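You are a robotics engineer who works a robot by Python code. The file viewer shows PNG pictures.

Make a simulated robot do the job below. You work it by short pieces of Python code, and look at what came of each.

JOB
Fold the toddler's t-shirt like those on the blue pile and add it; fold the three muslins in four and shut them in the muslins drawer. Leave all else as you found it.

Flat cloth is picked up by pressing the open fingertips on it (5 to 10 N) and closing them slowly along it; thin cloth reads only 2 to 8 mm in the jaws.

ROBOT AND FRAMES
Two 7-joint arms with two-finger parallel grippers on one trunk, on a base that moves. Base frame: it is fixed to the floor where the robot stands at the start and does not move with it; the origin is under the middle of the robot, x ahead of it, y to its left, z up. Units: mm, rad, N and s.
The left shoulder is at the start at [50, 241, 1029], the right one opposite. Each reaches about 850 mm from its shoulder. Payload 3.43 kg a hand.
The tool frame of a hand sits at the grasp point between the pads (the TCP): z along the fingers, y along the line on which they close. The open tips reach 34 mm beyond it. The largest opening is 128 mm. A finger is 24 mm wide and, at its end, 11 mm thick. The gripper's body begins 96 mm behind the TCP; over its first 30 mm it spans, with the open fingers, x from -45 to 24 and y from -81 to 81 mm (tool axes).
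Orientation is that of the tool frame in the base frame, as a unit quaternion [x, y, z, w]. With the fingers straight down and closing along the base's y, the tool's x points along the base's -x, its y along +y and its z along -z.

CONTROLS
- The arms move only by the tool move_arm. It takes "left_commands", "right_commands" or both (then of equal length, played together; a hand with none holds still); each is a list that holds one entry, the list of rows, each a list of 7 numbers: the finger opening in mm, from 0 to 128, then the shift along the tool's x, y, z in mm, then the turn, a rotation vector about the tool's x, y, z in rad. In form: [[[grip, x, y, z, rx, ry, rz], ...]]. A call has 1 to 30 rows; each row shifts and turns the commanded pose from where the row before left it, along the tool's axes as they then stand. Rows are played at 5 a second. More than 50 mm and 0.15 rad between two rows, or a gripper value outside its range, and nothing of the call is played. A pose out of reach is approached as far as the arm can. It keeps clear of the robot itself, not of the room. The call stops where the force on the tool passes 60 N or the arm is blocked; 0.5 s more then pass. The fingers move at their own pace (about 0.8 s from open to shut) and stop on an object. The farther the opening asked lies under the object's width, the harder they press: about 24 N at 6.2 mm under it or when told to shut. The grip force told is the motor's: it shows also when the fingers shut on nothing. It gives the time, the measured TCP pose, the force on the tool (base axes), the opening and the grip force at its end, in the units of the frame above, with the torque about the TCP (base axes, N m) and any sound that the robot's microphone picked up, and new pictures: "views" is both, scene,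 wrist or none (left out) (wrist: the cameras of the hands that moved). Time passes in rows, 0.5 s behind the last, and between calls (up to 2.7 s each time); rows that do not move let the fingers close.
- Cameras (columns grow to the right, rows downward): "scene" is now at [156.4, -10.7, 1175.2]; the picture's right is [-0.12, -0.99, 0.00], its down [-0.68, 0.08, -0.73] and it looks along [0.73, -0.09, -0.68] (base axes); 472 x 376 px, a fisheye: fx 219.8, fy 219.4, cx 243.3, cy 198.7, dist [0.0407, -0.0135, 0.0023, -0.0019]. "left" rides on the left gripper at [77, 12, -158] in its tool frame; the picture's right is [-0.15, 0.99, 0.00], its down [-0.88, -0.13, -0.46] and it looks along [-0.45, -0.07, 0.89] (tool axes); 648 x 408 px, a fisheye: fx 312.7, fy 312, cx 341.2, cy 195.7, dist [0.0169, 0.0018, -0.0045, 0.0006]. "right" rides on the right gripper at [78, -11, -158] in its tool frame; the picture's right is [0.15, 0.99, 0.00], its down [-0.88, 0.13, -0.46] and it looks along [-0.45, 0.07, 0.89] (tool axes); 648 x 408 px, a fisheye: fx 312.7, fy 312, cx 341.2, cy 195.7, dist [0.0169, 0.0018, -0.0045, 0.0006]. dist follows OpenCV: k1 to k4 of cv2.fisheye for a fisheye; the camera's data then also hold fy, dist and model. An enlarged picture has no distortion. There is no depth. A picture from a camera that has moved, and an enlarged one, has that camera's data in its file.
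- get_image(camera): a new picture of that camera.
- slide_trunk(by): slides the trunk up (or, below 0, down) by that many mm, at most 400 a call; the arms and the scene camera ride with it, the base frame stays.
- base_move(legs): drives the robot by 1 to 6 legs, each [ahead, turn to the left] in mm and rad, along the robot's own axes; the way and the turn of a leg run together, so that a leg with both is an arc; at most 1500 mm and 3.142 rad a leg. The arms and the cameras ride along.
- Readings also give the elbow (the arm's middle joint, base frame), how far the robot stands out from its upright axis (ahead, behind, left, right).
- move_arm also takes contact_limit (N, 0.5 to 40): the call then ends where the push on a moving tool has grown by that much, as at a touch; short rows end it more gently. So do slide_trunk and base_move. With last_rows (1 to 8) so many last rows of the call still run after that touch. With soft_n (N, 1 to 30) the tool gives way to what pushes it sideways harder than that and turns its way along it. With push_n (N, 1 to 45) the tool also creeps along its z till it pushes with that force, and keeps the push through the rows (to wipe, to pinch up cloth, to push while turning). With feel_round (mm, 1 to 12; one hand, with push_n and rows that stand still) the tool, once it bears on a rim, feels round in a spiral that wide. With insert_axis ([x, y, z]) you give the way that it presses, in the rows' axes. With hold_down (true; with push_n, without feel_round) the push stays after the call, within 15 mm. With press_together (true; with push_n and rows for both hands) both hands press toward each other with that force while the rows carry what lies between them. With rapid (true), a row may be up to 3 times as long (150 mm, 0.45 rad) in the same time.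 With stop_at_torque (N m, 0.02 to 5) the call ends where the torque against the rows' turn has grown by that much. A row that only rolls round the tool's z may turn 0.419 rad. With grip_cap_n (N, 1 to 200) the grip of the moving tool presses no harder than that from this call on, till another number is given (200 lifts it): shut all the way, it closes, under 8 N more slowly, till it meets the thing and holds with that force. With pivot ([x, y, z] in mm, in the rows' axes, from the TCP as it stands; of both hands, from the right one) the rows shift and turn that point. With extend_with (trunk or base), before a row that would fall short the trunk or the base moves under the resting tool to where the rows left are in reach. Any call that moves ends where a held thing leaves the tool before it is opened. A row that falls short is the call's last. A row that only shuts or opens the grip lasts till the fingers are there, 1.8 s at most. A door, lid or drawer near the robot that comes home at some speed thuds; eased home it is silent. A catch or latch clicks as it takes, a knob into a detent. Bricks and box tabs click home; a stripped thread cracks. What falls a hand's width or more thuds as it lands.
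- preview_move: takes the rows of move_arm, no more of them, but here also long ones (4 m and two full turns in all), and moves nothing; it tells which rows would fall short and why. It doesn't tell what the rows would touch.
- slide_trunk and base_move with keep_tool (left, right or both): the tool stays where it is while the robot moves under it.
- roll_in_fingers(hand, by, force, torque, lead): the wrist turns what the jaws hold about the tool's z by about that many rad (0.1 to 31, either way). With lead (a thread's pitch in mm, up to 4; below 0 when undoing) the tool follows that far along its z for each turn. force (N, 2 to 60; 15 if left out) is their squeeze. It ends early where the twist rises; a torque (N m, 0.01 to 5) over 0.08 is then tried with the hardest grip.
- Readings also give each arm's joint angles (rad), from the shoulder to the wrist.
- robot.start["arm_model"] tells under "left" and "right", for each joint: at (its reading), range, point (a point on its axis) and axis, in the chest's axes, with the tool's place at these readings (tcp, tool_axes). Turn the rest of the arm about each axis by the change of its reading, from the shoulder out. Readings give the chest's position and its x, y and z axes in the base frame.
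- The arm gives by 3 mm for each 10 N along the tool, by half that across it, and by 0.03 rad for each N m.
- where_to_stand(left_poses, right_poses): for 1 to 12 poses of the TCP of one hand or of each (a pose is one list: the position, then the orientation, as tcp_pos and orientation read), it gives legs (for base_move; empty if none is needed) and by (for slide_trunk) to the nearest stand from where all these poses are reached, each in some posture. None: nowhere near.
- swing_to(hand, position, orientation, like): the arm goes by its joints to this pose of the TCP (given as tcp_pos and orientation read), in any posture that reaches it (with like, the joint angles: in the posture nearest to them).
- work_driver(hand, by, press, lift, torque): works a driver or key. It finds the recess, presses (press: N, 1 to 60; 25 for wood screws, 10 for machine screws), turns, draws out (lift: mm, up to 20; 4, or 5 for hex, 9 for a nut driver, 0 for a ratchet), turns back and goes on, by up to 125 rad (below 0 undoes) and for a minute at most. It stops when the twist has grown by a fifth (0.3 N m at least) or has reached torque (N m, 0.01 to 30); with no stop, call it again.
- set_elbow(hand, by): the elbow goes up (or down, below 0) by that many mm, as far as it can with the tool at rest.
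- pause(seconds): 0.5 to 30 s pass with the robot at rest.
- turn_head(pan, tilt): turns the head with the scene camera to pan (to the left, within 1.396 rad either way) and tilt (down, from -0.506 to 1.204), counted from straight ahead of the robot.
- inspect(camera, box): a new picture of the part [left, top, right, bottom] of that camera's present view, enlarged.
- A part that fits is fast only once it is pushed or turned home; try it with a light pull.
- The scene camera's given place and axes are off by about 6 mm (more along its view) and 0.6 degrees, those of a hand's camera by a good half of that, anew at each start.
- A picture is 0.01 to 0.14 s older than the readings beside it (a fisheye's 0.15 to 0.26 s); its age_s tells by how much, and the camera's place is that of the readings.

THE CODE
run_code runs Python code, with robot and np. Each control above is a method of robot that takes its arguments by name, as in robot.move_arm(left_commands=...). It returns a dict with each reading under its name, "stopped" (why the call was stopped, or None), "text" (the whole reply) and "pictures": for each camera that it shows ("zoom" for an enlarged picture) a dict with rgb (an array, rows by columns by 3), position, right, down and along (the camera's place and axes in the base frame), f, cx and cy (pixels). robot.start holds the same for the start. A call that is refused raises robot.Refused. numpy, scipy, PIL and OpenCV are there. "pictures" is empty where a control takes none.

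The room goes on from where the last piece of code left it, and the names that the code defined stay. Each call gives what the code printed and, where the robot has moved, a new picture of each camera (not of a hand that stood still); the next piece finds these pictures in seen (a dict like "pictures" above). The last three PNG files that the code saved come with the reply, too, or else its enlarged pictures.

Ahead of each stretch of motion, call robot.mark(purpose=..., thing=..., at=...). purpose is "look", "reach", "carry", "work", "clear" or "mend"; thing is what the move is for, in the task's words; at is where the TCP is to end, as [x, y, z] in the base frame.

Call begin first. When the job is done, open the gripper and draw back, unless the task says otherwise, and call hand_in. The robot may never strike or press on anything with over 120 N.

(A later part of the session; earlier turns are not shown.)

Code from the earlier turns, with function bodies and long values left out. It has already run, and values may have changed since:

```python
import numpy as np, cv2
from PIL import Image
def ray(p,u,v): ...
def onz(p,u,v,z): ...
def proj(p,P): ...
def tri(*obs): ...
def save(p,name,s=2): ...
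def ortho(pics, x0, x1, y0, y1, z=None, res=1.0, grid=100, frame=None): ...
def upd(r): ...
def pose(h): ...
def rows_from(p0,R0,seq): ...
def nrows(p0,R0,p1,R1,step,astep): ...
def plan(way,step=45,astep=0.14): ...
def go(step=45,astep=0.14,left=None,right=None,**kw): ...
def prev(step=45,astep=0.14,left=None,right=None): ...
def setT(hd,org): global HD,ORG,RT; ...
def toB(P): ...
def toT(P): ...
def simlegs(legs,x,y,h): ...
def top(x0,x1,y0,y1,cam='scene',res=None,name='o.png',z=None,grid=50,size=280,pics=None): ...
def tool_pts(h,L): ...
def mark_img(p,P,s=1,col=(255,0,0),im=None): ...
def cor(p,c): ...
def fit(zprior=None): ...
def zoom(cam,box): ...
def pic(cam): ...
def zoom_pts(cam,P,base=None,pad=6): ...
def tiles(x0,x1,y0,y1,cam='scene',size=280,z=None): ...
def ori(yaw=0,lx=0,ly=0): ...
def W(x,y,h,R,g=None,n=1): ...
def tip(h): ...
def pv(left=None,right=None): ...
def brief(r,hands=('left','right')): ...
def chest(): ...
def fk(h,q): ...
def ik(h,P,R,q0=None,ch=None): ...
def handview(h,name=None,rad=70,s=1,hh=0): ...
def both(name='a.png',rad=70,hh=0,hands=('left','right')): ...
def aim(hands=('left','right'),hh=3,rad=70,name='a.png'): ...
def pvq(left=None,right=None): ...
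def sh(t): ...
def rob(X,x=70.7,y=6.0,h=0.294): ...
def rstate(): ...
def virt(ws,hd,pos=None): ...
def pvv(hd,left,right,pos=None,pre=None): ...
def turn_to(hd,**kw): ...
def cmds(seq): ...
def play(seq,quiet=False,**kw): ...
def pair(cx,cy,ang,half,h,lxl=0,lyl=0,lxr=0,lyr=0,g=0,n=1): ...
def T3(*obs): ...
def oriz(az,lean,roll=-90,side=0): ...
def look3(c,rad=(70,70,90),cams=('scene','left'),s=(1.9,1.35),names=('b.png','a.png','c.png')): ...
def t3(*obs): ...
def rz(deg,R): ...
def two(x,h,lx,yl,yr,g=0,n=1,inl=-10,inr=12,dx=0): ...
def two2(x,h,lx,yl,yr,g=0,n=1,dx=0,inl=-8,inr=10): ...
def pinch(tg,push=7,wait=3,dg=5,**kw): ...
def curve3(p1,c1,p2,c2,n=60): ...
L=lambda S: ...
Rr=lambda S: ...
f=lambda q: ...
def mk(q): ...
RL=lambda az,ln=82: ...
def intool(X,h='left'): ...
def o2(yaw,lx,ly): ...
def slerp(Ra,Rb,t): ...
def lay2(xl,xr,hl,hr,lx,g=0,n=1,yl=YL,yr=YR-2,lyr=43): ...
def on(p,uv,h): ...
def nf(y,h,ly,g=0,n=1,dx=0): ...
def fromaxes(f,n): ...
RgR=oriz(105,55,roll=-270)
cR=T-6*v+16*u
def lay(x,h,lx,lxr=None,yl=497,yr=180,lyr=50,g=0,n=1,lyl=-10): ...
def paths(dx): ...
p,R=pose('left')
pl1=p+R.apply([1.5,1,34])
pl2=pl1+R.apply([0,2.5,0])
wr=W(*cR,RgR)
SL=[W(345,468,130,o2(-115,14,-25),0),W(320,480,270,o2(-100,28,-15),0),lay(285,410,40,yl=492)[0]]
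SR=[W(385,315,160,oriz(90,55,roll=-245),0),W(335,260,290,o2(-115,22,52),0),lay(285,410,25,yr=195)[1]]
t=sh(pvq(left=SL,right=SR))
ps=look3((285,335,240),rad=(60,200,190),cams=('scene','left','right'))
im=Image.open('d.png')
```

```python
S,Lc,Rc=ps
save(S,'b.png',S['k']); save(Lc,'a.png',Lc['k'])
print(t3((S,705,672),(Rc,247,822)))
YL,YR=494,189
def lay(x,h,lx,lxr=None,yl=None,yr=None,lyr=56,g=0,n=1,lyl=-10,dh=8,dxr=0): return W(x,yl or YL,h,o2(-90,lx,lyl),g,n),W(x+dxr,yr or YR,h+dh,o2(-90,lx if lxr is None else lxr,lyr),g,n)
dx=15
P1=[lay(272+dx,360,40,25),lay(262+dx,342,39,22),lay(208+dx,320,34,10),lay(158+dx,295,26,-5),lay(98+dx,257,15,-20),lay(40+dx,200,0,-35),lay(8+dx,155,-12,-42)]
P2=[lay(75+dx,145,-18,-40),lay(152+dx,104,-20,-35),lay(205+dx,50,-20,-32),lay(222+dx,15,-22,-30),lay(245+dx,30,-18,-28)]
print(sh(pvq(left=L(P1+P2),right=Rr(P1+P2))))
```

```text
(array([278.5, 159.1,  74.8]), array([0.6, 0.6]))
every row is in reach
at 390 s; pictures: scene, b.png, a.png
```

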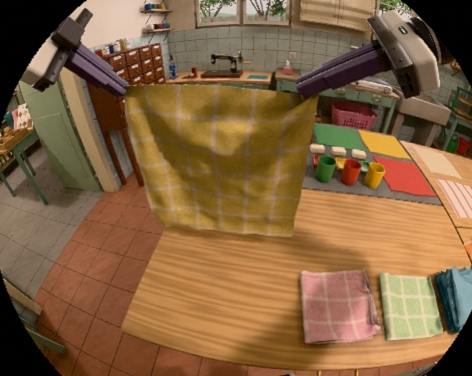

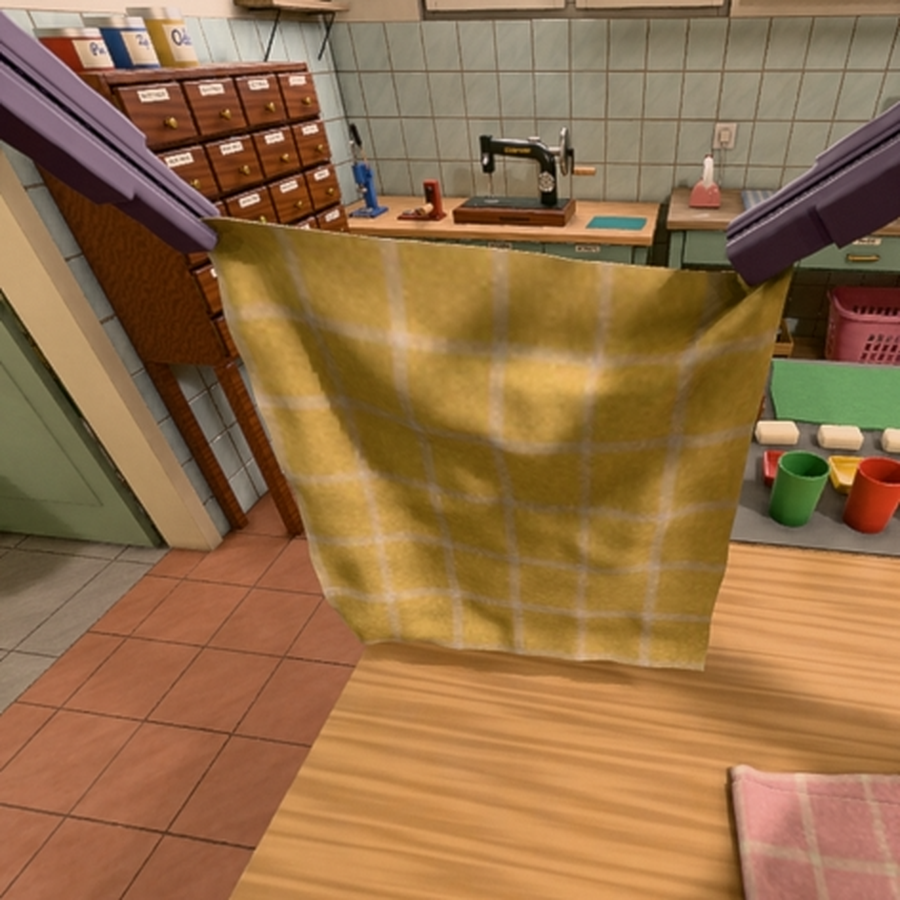

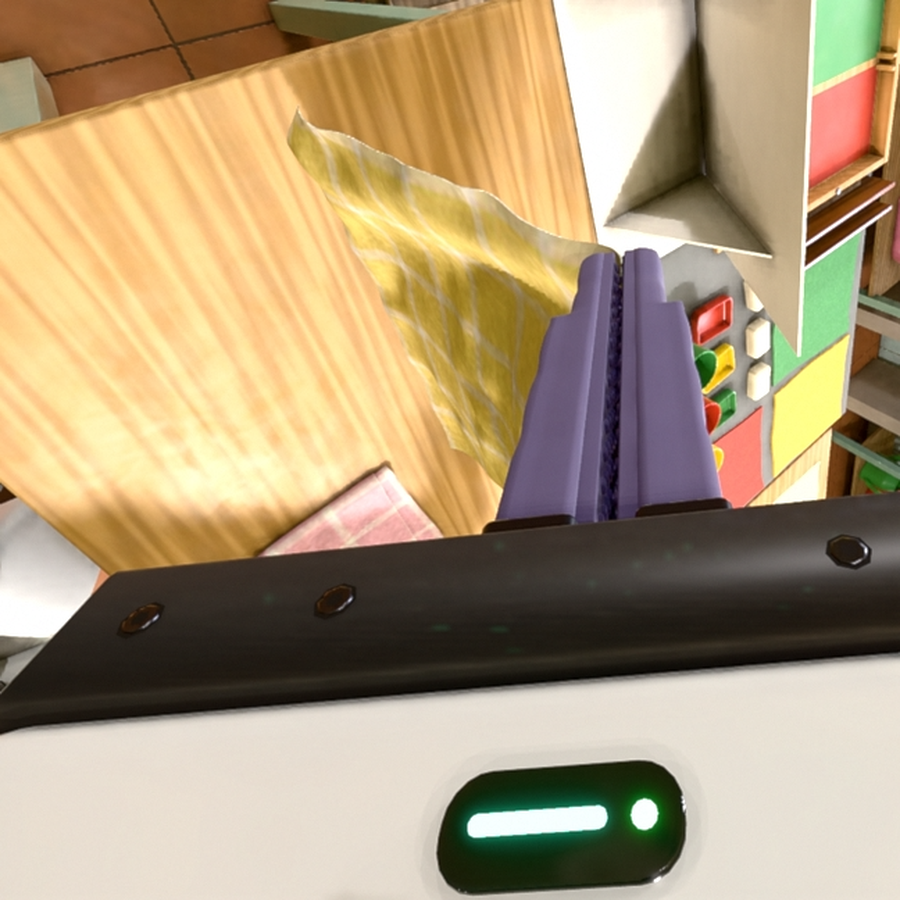

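```python
YL,YR=483,177
P1=[lay(272+dx,366,40,25,dh=3),lay(262+dx,348,39,22,dh=3),lay(208+dx,326,34,10,dh=3),lay(158+dx,301,26,-5,dh=3),lay(98+dx,263,15,-20,dh=3),lay(40+dx,205,0,-35,dh=3),lay(6+dx,158,-12,-42,dh=3)]
t=sh(pvq(left=L(P1),right=Rr(P1))); print(t)
robot.mark(purpose='work',thing='yellow muslin',at=list(map(float,P1[-1][0][0])))
if 'every' in t:
    r=go(left=L(P1),right=Rr(P1),step=28)
    top(-20,400,60,580,name='a.png')
```

```text
every row is in reach
t=393.6 stopped=None
  left tip=[ 20.  483.4 157.3] F=[0.1 0.4 1. ] w=1.7 gf=24.3 q=[ 2.31  1.   -2.18  2.17 -0.96  1.44  2.29]
  right tip=[ 22.2 179.  160.3] F=[ 0.3  0.2 -0.9] w=1.5 gf=24.1 q=[ 0.83  1.54 -1.18  2.51 -0.74  0.73 -0.55]
at 394 s; pictures: scene, right, left, a.png
```

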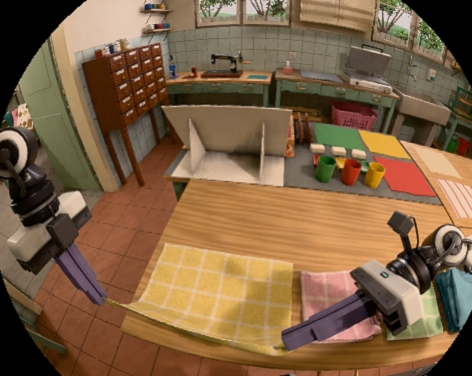

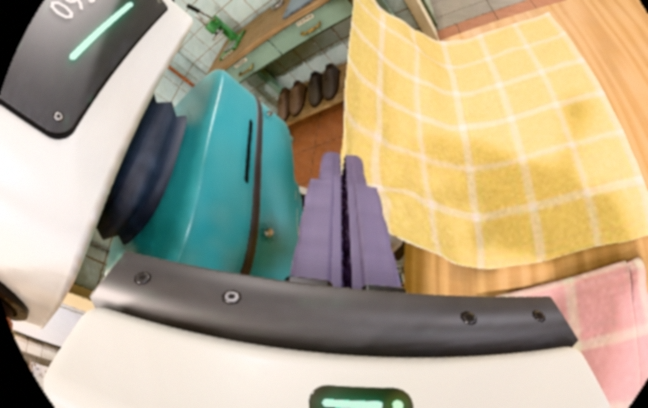

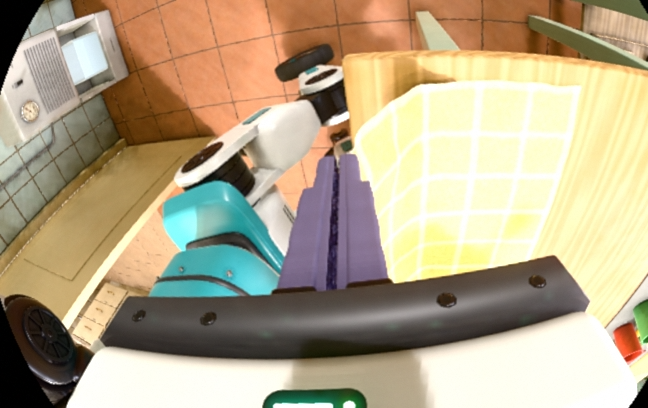

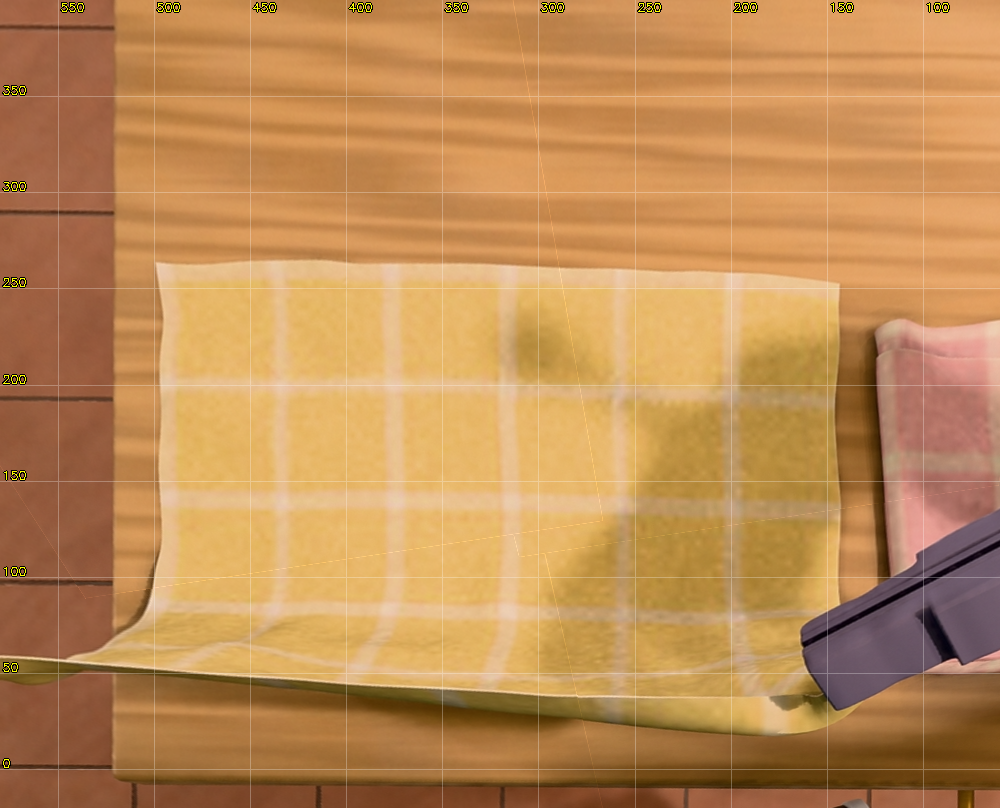

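```python
P2=[lay(88,143,-18,-40,dh=3,dxr=-2),lay(163,102,-20,-35,dh=4,dxr=-4),lay(213,50,-22,-32,dh=6,dxr=-6),lay(231,14,-25,-30,dh=9,dxr=-7,lyl=-5)]
C=[lay(236,14,-25,-30,dh=11,dxr=-7,lyl=-5,g=18,n=2),lay(256,30,-20,-26,dh=12,dxr=-7,lyl=-5,g=22,n=2,yr=170),lay(258,75,-12,-15,dh=10,dxr=-7,lyl=-5,g=28,yr=165,lyr=42)]
t=sh(pvq(left=L(P2+C),right=Rr(P2+C))); print(t)
if 'every' in t:
    r=go(left=L(P2),right=Rr(P2),step=25)
    top(-20,400,60,580,name='a.png'); both(name='b.png',rad=60,hh=5)
```

```text
every row is in reach
t=396.7 stopped=None
  left tip=[233.  481.    9.6] F=[-0.6  0.8 -1.1] w=1.7 gf=23.6 q=[ 1.6   0.15 -2.16  0.73 -0.91  1.63  1.77]
  right tip=[225.  177.6  21.8] F=[-0.9 -1.   0. ] w=1.5 gf=23.4 q=[ 0.84  1.07 -1.24  1.66 -0.79  0.98 -0.98]
at 397 s; pictures: scene, right, left, a.png, b.png
```

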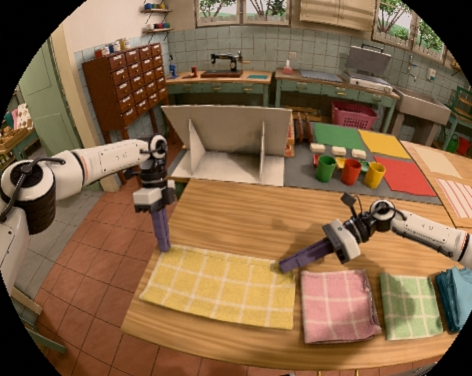

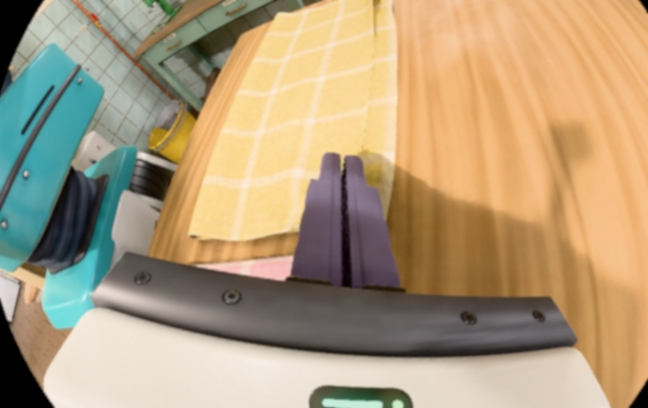

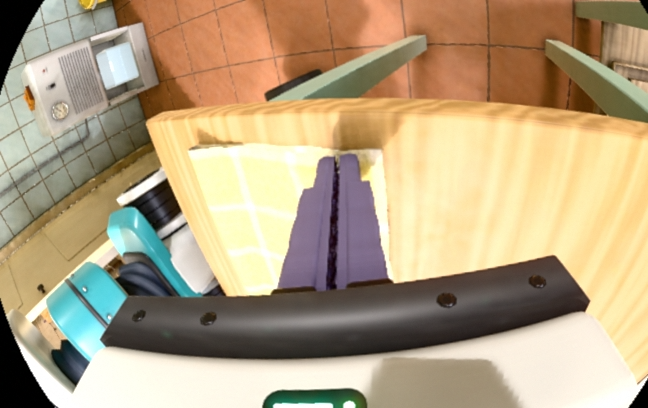

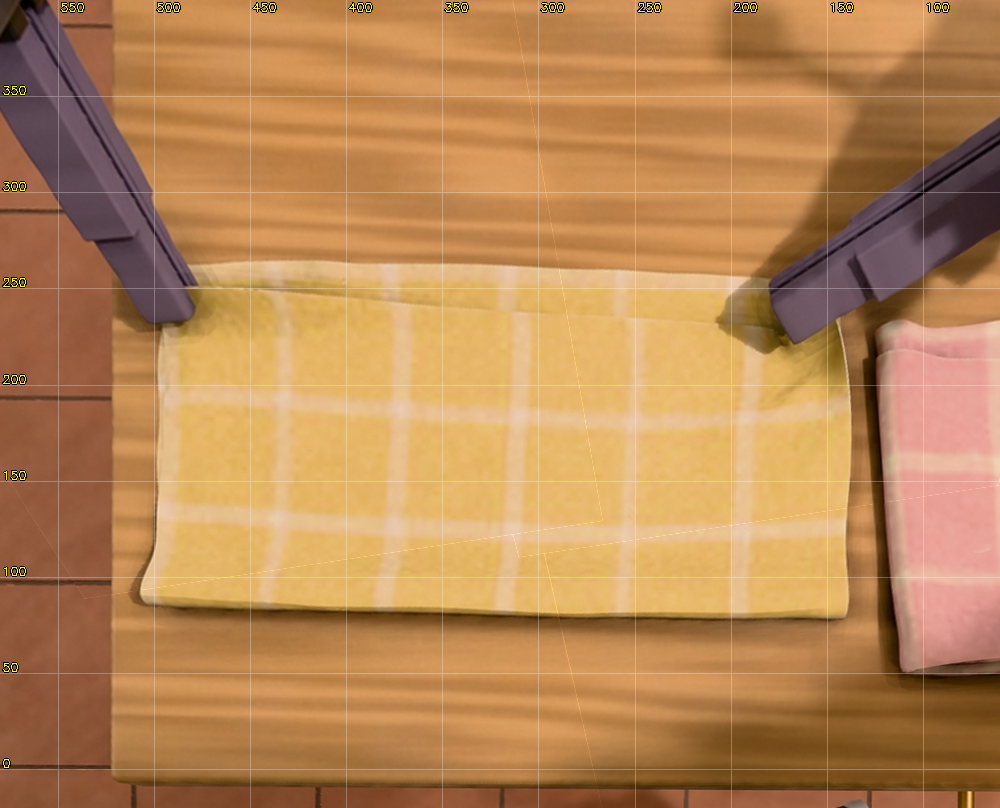

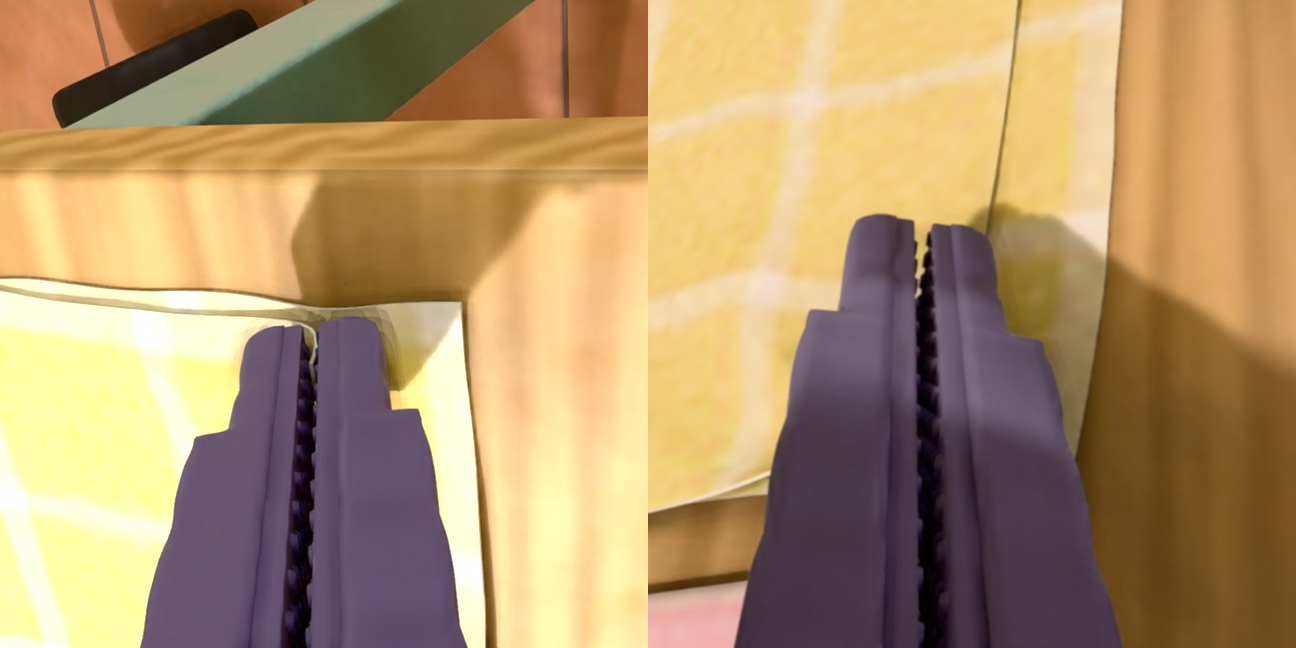

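```python
Q=[lay(243,16,-25,-30,dh=8,dxr=-3,lyl=-5,n=2)]
C=[lay(247,16,-25,-30,dh=10,dxr=-3,lyl=-5,g=18,n=2),lay(266,30,-18,-26,dh=12,dxr=-3,lyl=-5,g=22,n=2,yr=166),lay(264,75,-10,-15,dh=10,dxr=-7,lyl=-5,g=28,yr=163,lyr=42)]
t=sh(pvq(left=L(Q+C),right=Rr(Q+C))); print(t)
if 'every' in t:
    r=go(left=L(Q),right=Rr(Q),step=25,quiet=True)
    robot.mark(purpose='clear',thing='yellow muslin',at=list(map(float,C[-1][0][0])))
    r=go(left=L(C),right=Rr(C),step=25)
    top(-20,400,60,580,name='a.png'); both(name='b.png',rad=80,hh=5)
```

```text
every row is in reach
t=399.4 stopped=None
  left tip=[263.1 483.8  74.9] F=[ 0.8  0.7 -0.6] w=27.7 gf=0.1 q=[ 1.85  0.33 -2.16  1.13 -0.95  1.39  1.92]
  right tip=[252.6 163.4  83.3] F=[ 1.4 -0.8 -0.8] w=27.7 gf=0.0 q=[ 1.17  1.12 -1.29  1.82 -1.11  1.08 -0.69]
at 399 s; pictures: scene, right, left, a.png, b.png
```

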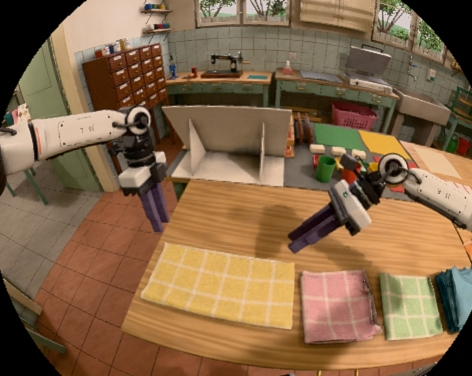

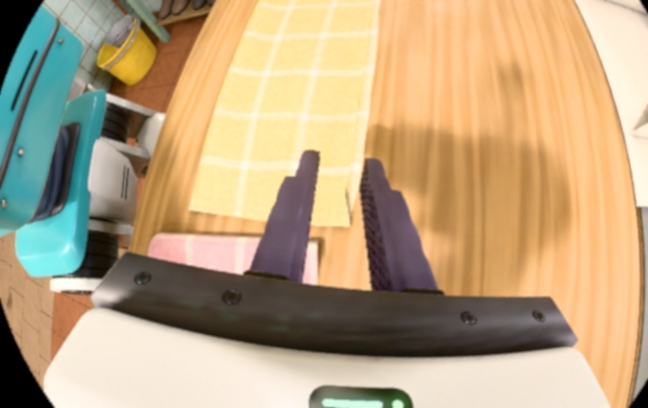

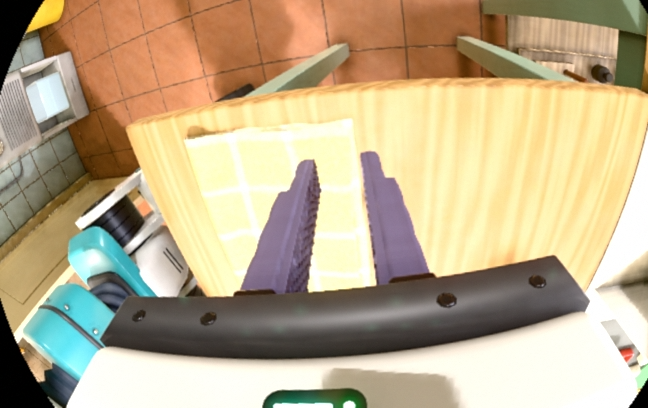

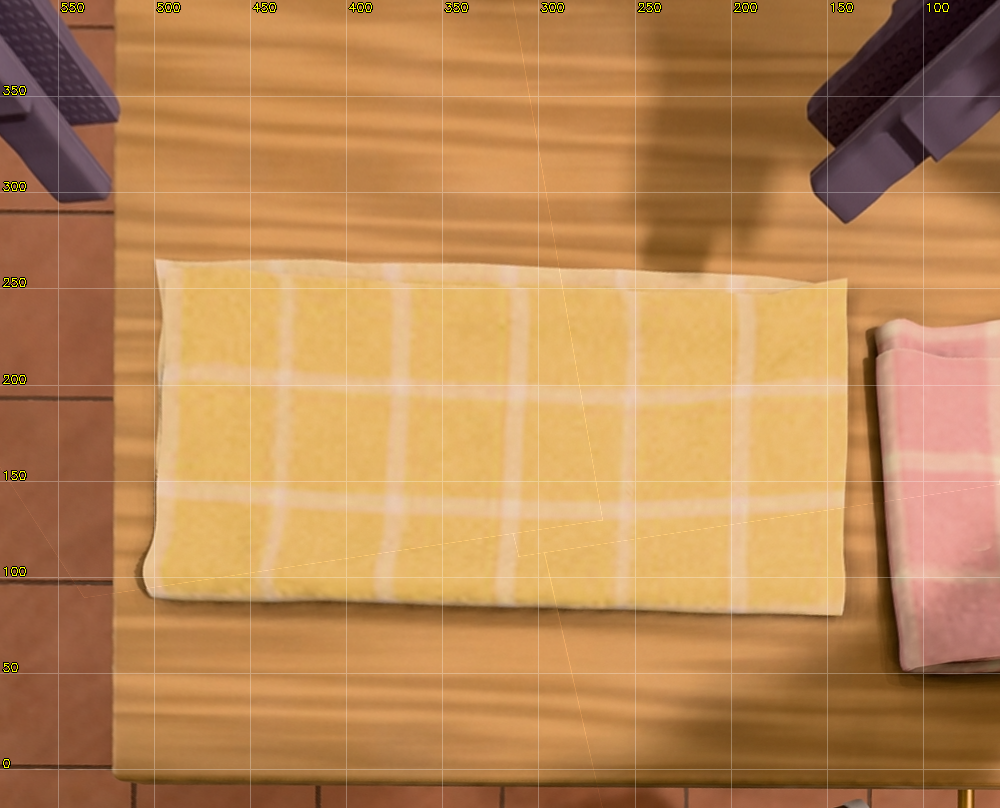

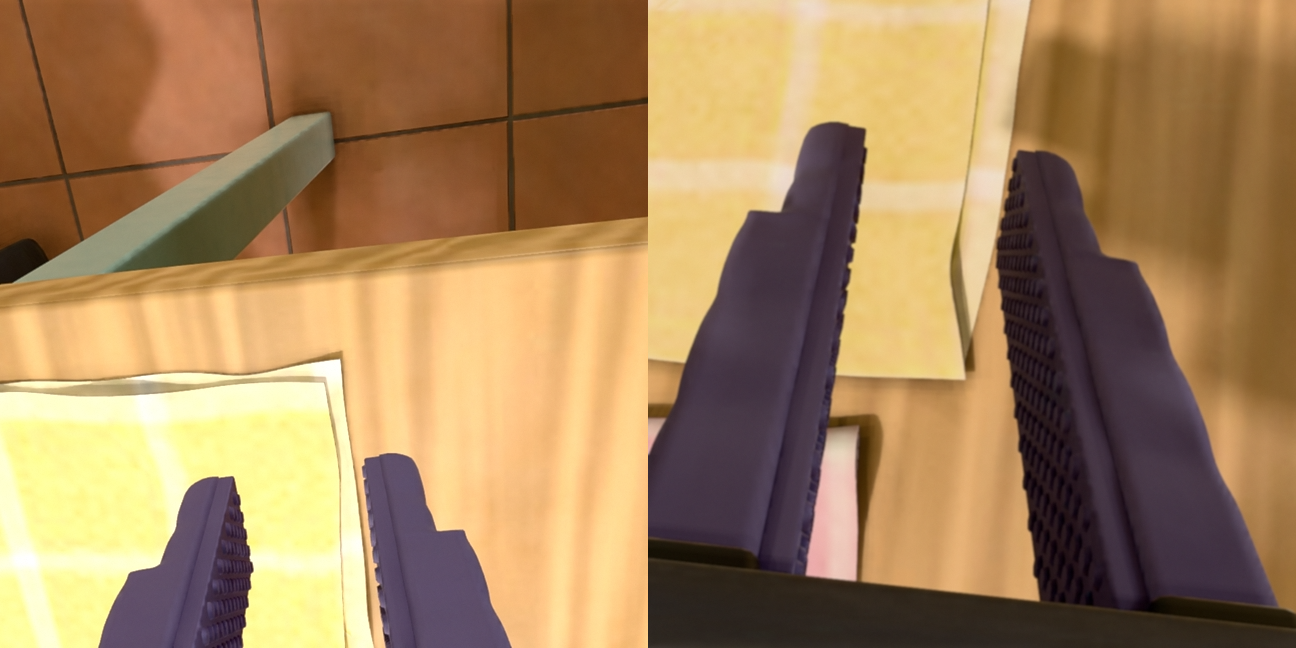

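```python
def nf(y,h,ly,g=0,n=1,lxl=0):
    k=(y-480)*0.024
    return W(237+k,y+1,h,ori(-181,lxl,ly),g,n), W(108+k,y+2,h+1,ori(-181,10,ly),g,n)
H=[nf(480,20,-3,46),nf(480,3,-3,46)]
A=[nf(474,50,2),nf(440,92,8),nf(385,122,10),nf(325,130,10)]
B=[nf(270,112,14),nf(215,72,18),nf(180,36,20),nf(168,18,20)]
C=[nf(165,18,20,18,2),nf(146,32,12,20,2),nf(146,70,4,24)]
x,y,hh=rstate()
for d,hd in ((-35,24),(-35,27),(-20,24)):
    q=simlegs([[d,np.radians(hd-hh)]],x,y,np.radians(hh)); print(d,np.round(q[:2]))
    pre=([W(240,400,90,ori(-170,0,0),40)],[W(120,330,90,ori(-165,10,0),40)])
    pvv(hd,pre[0]+L(H+A),pre[1]+Rr(H+A),q[:2])
    for h2 in (0,-4,-8): pvv(h2,pre[0]+L(A[-1:]+B+C),pre[1]+Rr(A[-1:]+B+C),q[:2])
```

```text
-35 [-239.  176.]
24 right hand would fall short: row 3 (row 3: the arm would meet the robot's body; short by 17.0 mm and 0.0 rad; another posture of the arm reaches the last pose
0 every row is in reach
-4 every row is in reach
-8 right hand would fall short: row 1, 2 (row 1: the arm would meet the robot's body; short by 17.0 mm and 0.052 rad; another posture of the arm reaches the last pose
-35 [-239.  176.]
27 every row is in reach
0 every row is in reach
-4 every row is in reach
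-8 right hand would fall short: row 1, 2 (row 1: the arm would meet the robot's body; short by 17.0 mm and 0.052 rad; another posture of the arm reaches the last pose
-20 [-225.  181.]
24 right hand would fall short: row 3 (row 3: the arm would meet the robot's body; short by 18.0 mm and 0.0 rad; another posture of the arm reaches the last pose
0 every row is in reach
-4 every row is in reach
-8 right hand would fall short: row 1, 2 (row 1: the arm would meet the robot's body; short by 14.0 mm and 0.035 rad; another posture of the arm reaches the last pose
at 399 s; pictures: scene
```

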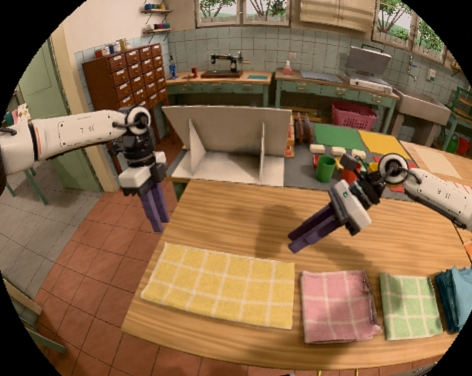

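```python
robot.mark(purpose='reach',thing='yellow muslin',at=list(map(float,H[1][0][0])))
r=upd(robot.base_move(legs=[[-35,float(np.radians(28-hh))]])); print(r['stopped'],np.round(rstate(),1),np.round(tip('left')),np.round(tip('right')))
HL=[W(235,520,78,ori(-140,-2,-3),40),W(240,485,55,ori(-181,0,-3),46),H[0][0]]
HR=[W(125,340,90,ori(-140,5,15),40),W(108,472,55,ori(-181,10,-1),46),H[0][1]]
t=sh(pvq(left=HL+L(H[1:]+A),right=HR+Rr(H[1:]+A))); print(t)
if 'every' in t and not r['stopped']:
    r=go(left=HL,right=HR,step=40)
    aim(hh=3,rad=70)
```

```text
None [-244.4  176.4   28.1] [156. 562.  76.] [216. 250.  82.]
every row is in reach
t=404.9 stopped=None
  left tip=[237.5 483.1  20. ] F=[-0.4  0.4 -0.5] w=45.8 gf=0.1 q=[ 1.66  0.1  -1.99  0.98 -1.21  1.27  0.29]
  right tip=[108.1 483.9  23.4] F=[ 0.7  1.  -0.1] w=45.7 gf=0.0 q=[ 1.44 -0.25 -1.62  1.13 -1.83  1.61  1.9 ]
at 405 s; pictures: scene, right, left, a.png
```

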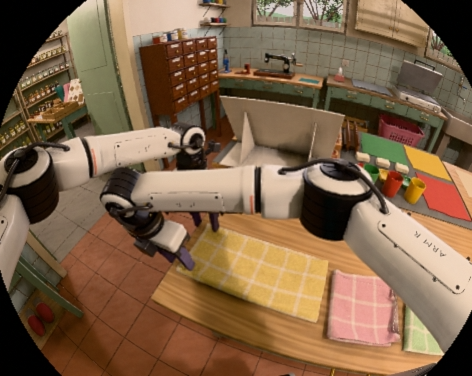

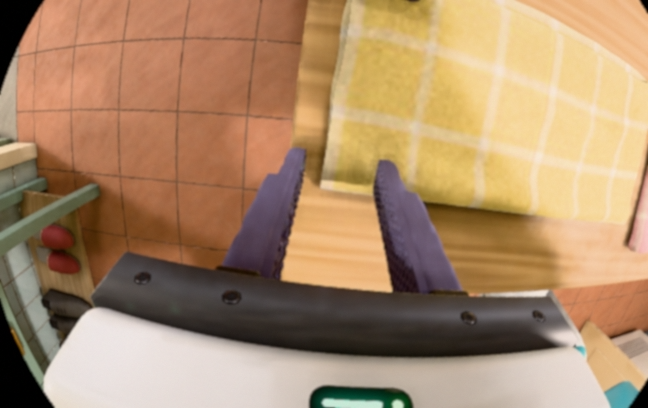

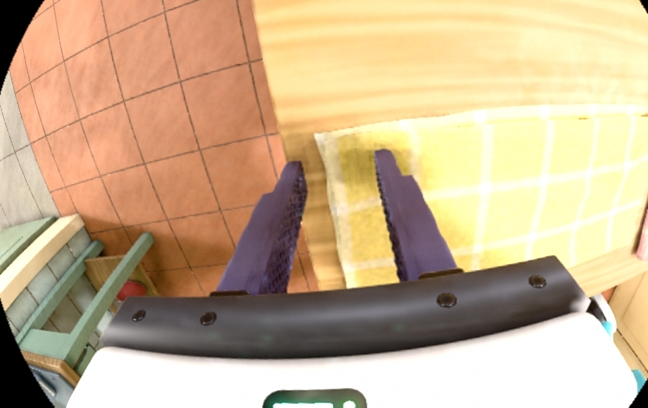

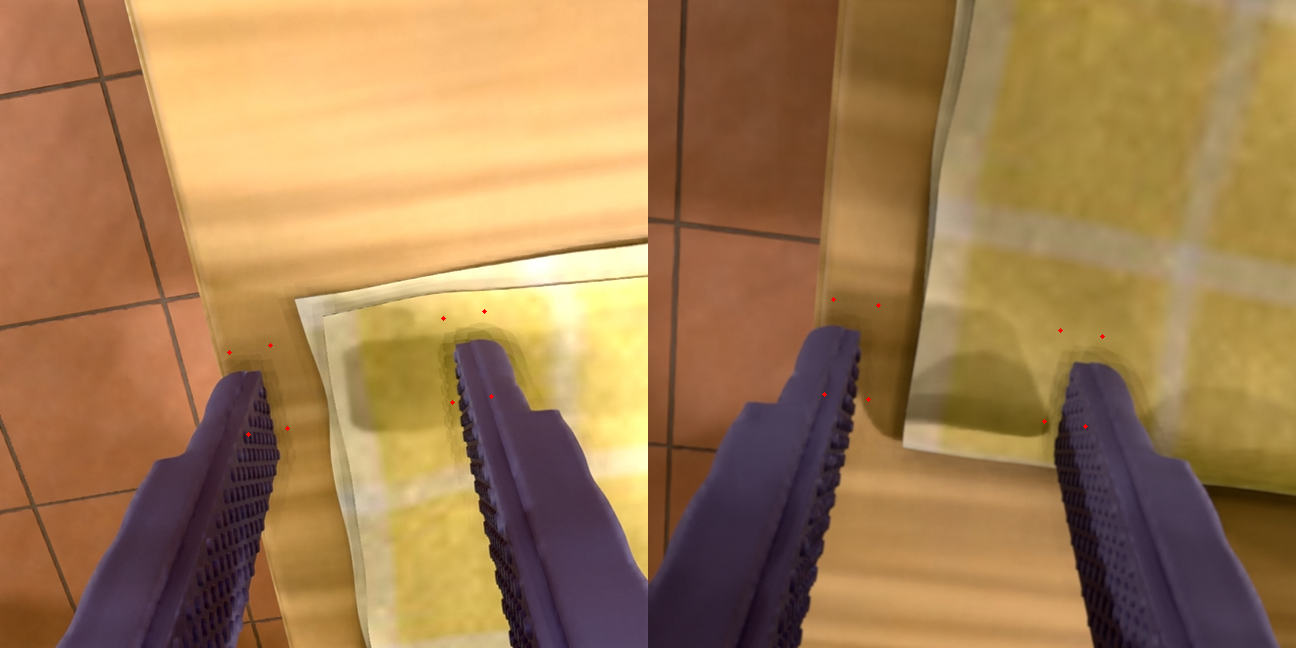

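```python
r=pinch({'left':(235,477,6,ori(-181,0,-3)),'right':(109,478,8,ori(-181,10,-2))},push=8)
both(rad=70)
ps=look3((232,478,15),rad=(50,40,25),cams=('right',),names=('b.png',))
```

```text
t=415.9 stopped=None
  left tip=[235.1 476.1   2. ] F=[1.2 0.2 6.4] w=6.5 gf=10.4 q=[ 1.63  0.1  -2.    1.   -1.24  1.23  0.32]
  right tip=[109.3 479.6   3.6] F=[-0.1 -1.6  8.2] w=9.2 gf=24.2 q=[ 1.41 -0.2  -1.64  1.19 -1.86  1.56  1.92]
at 416 s; pictures: scene, right, left, a.png, b.png
```

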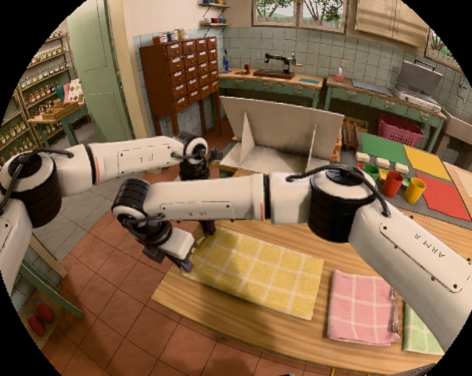

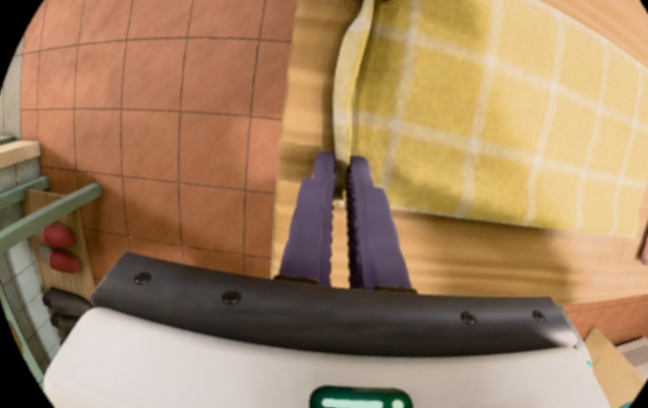

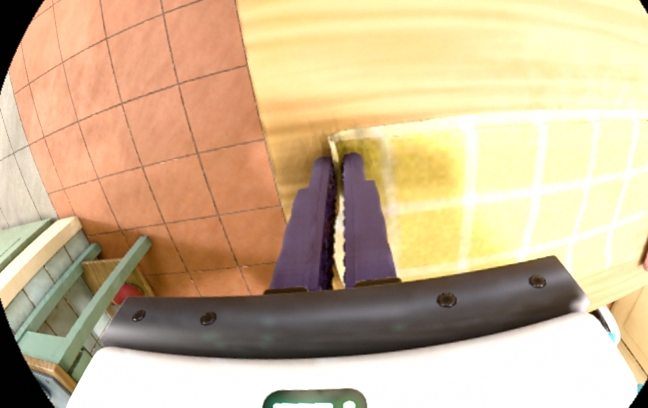

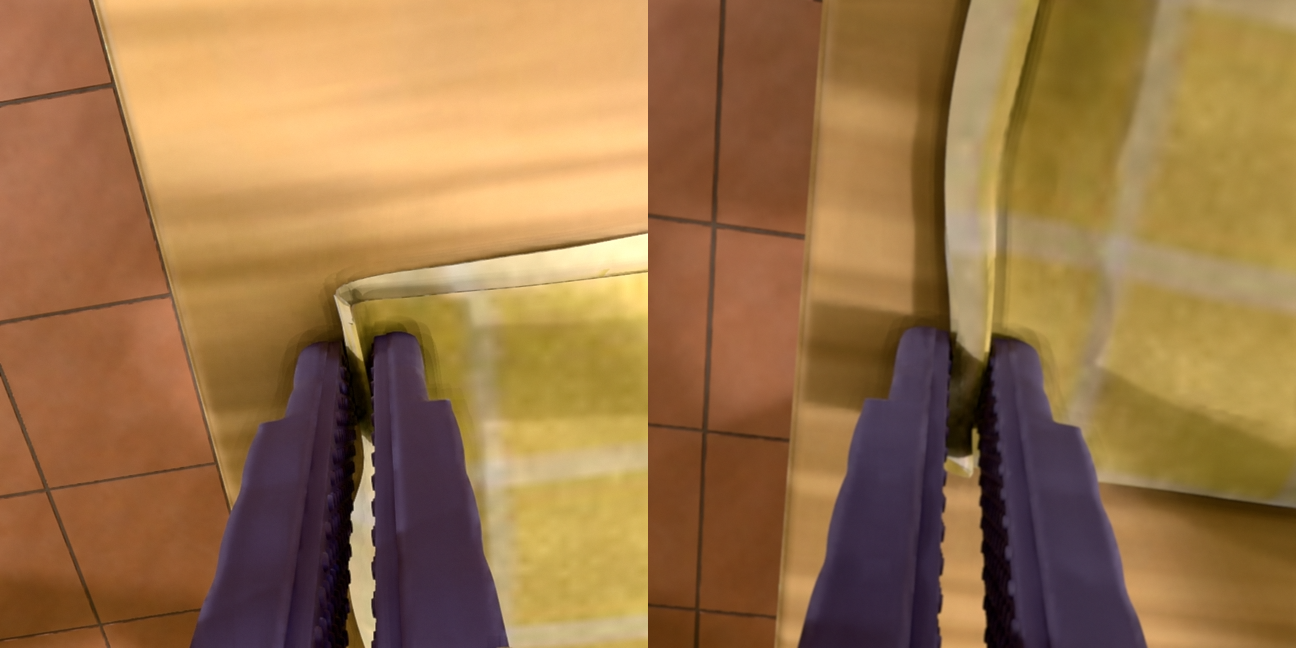

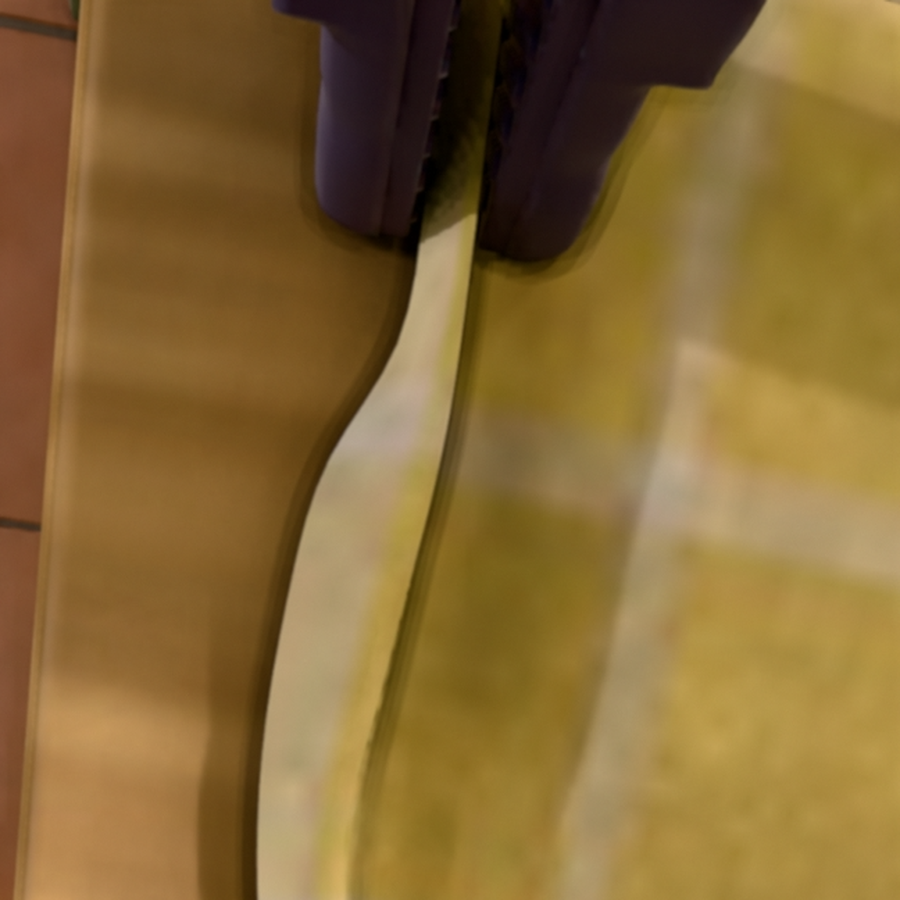

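```python
robot.mark(purpose='work',thing='yellow muslin',at=list(map(float,B[-1][0][0])))
def nf(y,h,ly,g=0,n=1,dx=0):
    k=(y-477)*0.024+dx
    return W(235+k,y-1,h,ori(-181,0,ly),g,n), W(108+k,y+2,h+1,ori(-181,10,ly),g,n)
A=[nf(476,20,0),nf(466,55,3)]
r=go(left=L(A),right=Rr(A),step=30)
ps=look3((228,468,40),rad=(55,45,40),cams=('right','left'))
top(20,320,80,540,cam='right',name='c.png',res=0.5)
```

```text
t=417.0 stopped=None
  left tip=[233.7 464.9  54.5] F=[ 0.6  0.5 -0.6] w=5.0 gf=6.1 q=[ 1.74  0.04 -2.    1.04 -1.24  1.34  0.42]
  right tip=[106.9 466.6  57. ] F=[0.5 0.7 0.8] w=8.9 gf=24.0 q=[ 1.49 -0.09 -1.56  1.42 -1.83  1.6   2.01]
at 417 s; pictures: scene, right, left, b.png, a.png, c.png
```

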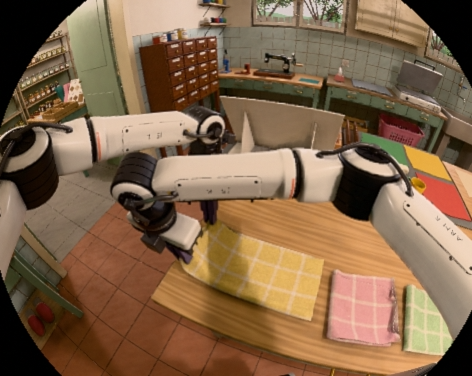

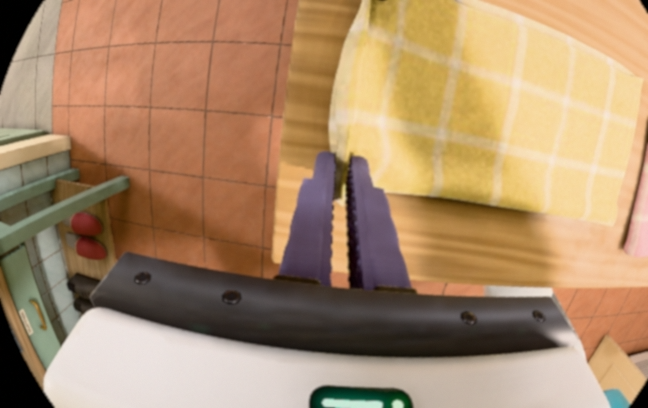

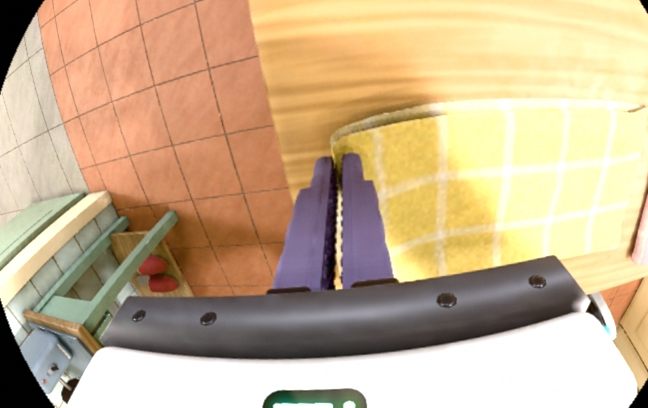

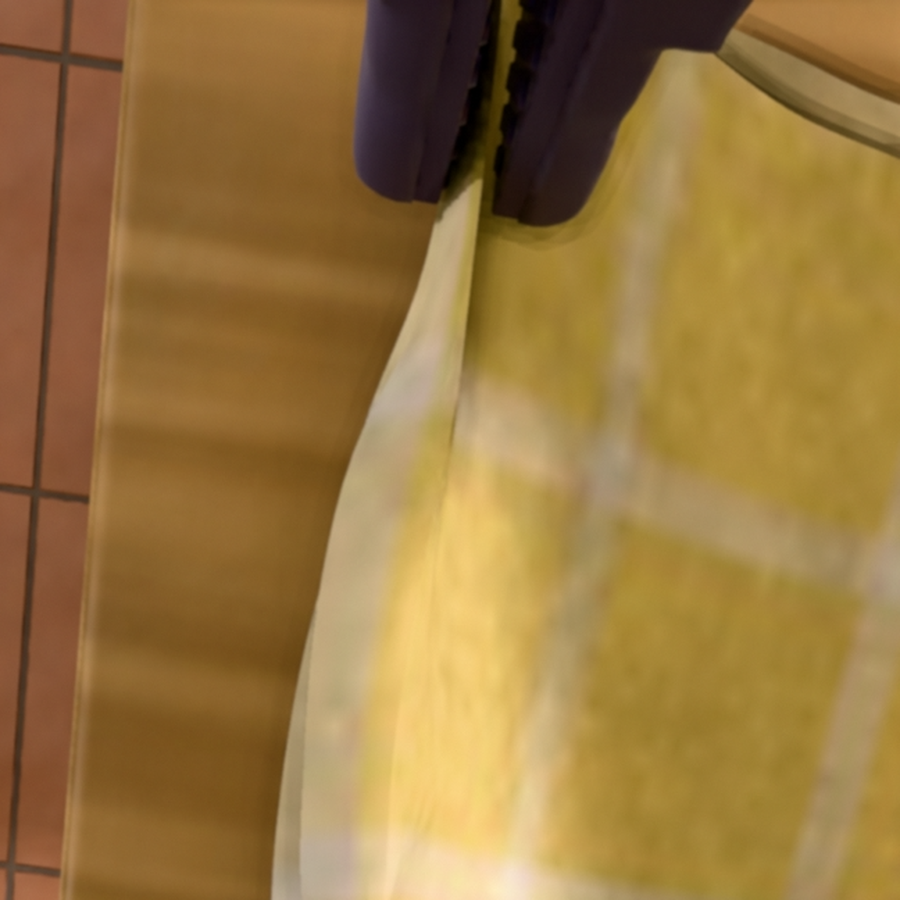

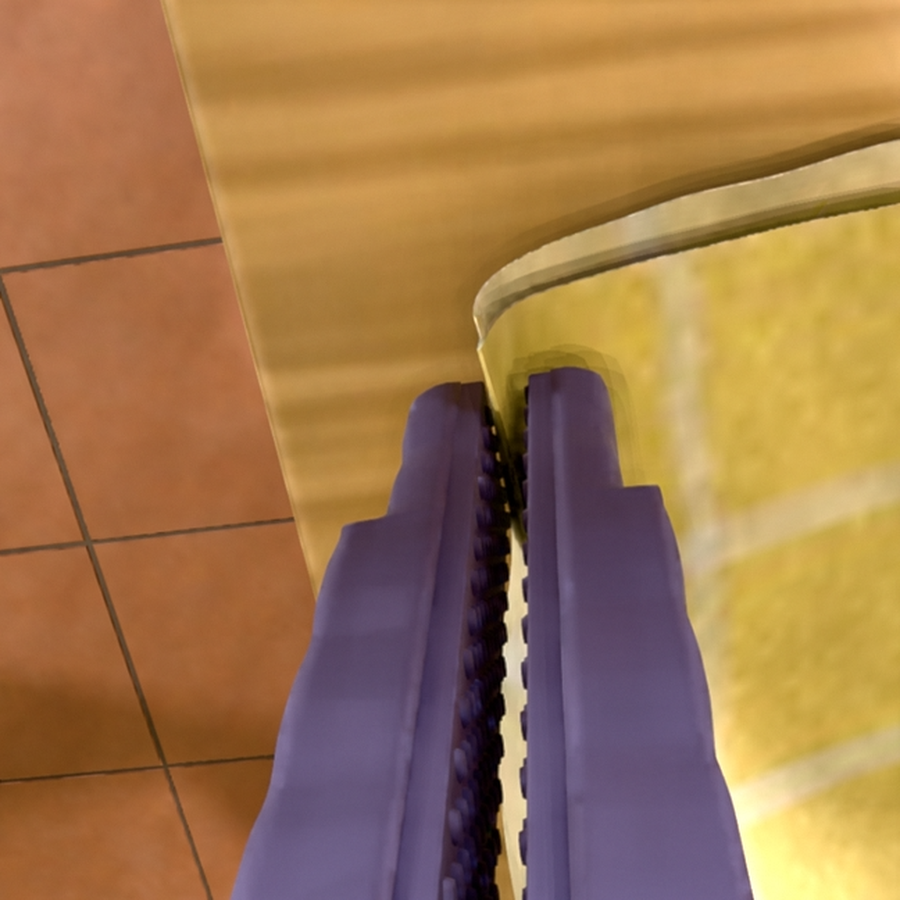

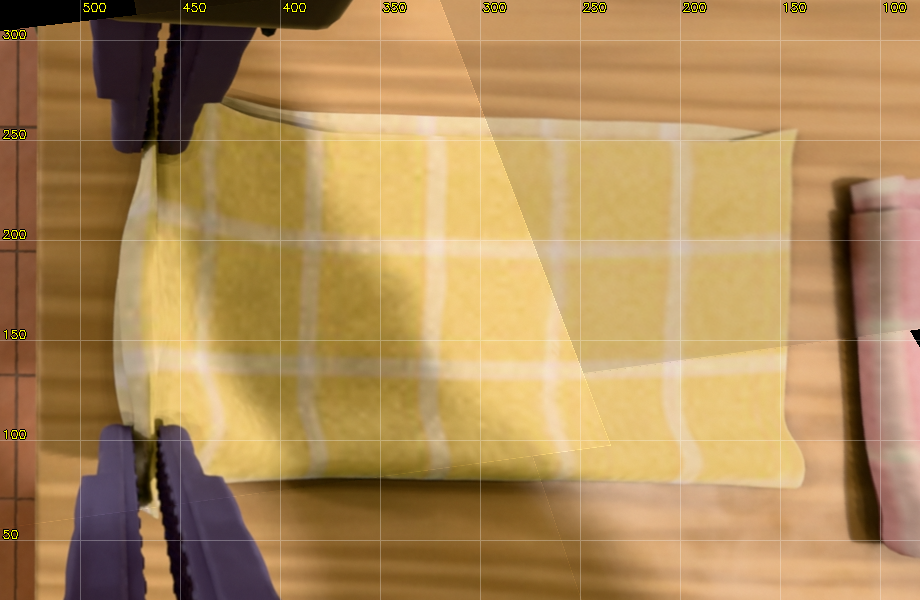

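```python
A=[nf(438,90,8),nf(388,116,10),nf(328,124,10)]
B=[nf(275,110,14),nf(222,72,18),nf(188,36,20),nf(177,18,20)]
r=go(left=L(A),right=Rr(A),step=35)
if not r['stopped']:
    r=turn_to(-1,keep_tool='both'); brief(r)
    print(sh(pvq(left=L(B),right=Rr(B))))
    top(20,320,80,440,cam='right',name='a.png',res=0.4)
```

```text
t=418.8 stopped=None
  left tip=[232.8 328.7 124.3] F=[ 0.   0.3 -0.4] w=4.9 gf=5.8 q=[ 1.88 -0.29 -1.92  0.95 -1.2   1.52  0.65]
  right tip=[103.9 331.7 125.1] F=[-0.1 -0.  -0.7] w=9.0 gf=24.0 q=[ 1.55  0.39 -1.42  2.13 -1.76  1.67  2.22]
turn None [-240.3  172.    -0.8]
t=423.9 stopped=None
  left tip=[233.1 329.7 123.4] F=[-0.2  0.4 -0.3] w=4.9 gf=6.3 q=[ 2.06  0.42 -2.1   1.66 -1.22  1.4   1.06]
  right tip=[103.4 333.3 124. ] F=[ 0.8 -0.4 -0.6] w=9.0 gf=24.2 q=[ 1.56 -0.14 -1.45  1.7  -1.78  1.56  1.83]
every row is in reach
at 424 s; pictures: scene, right, left, a.png
```

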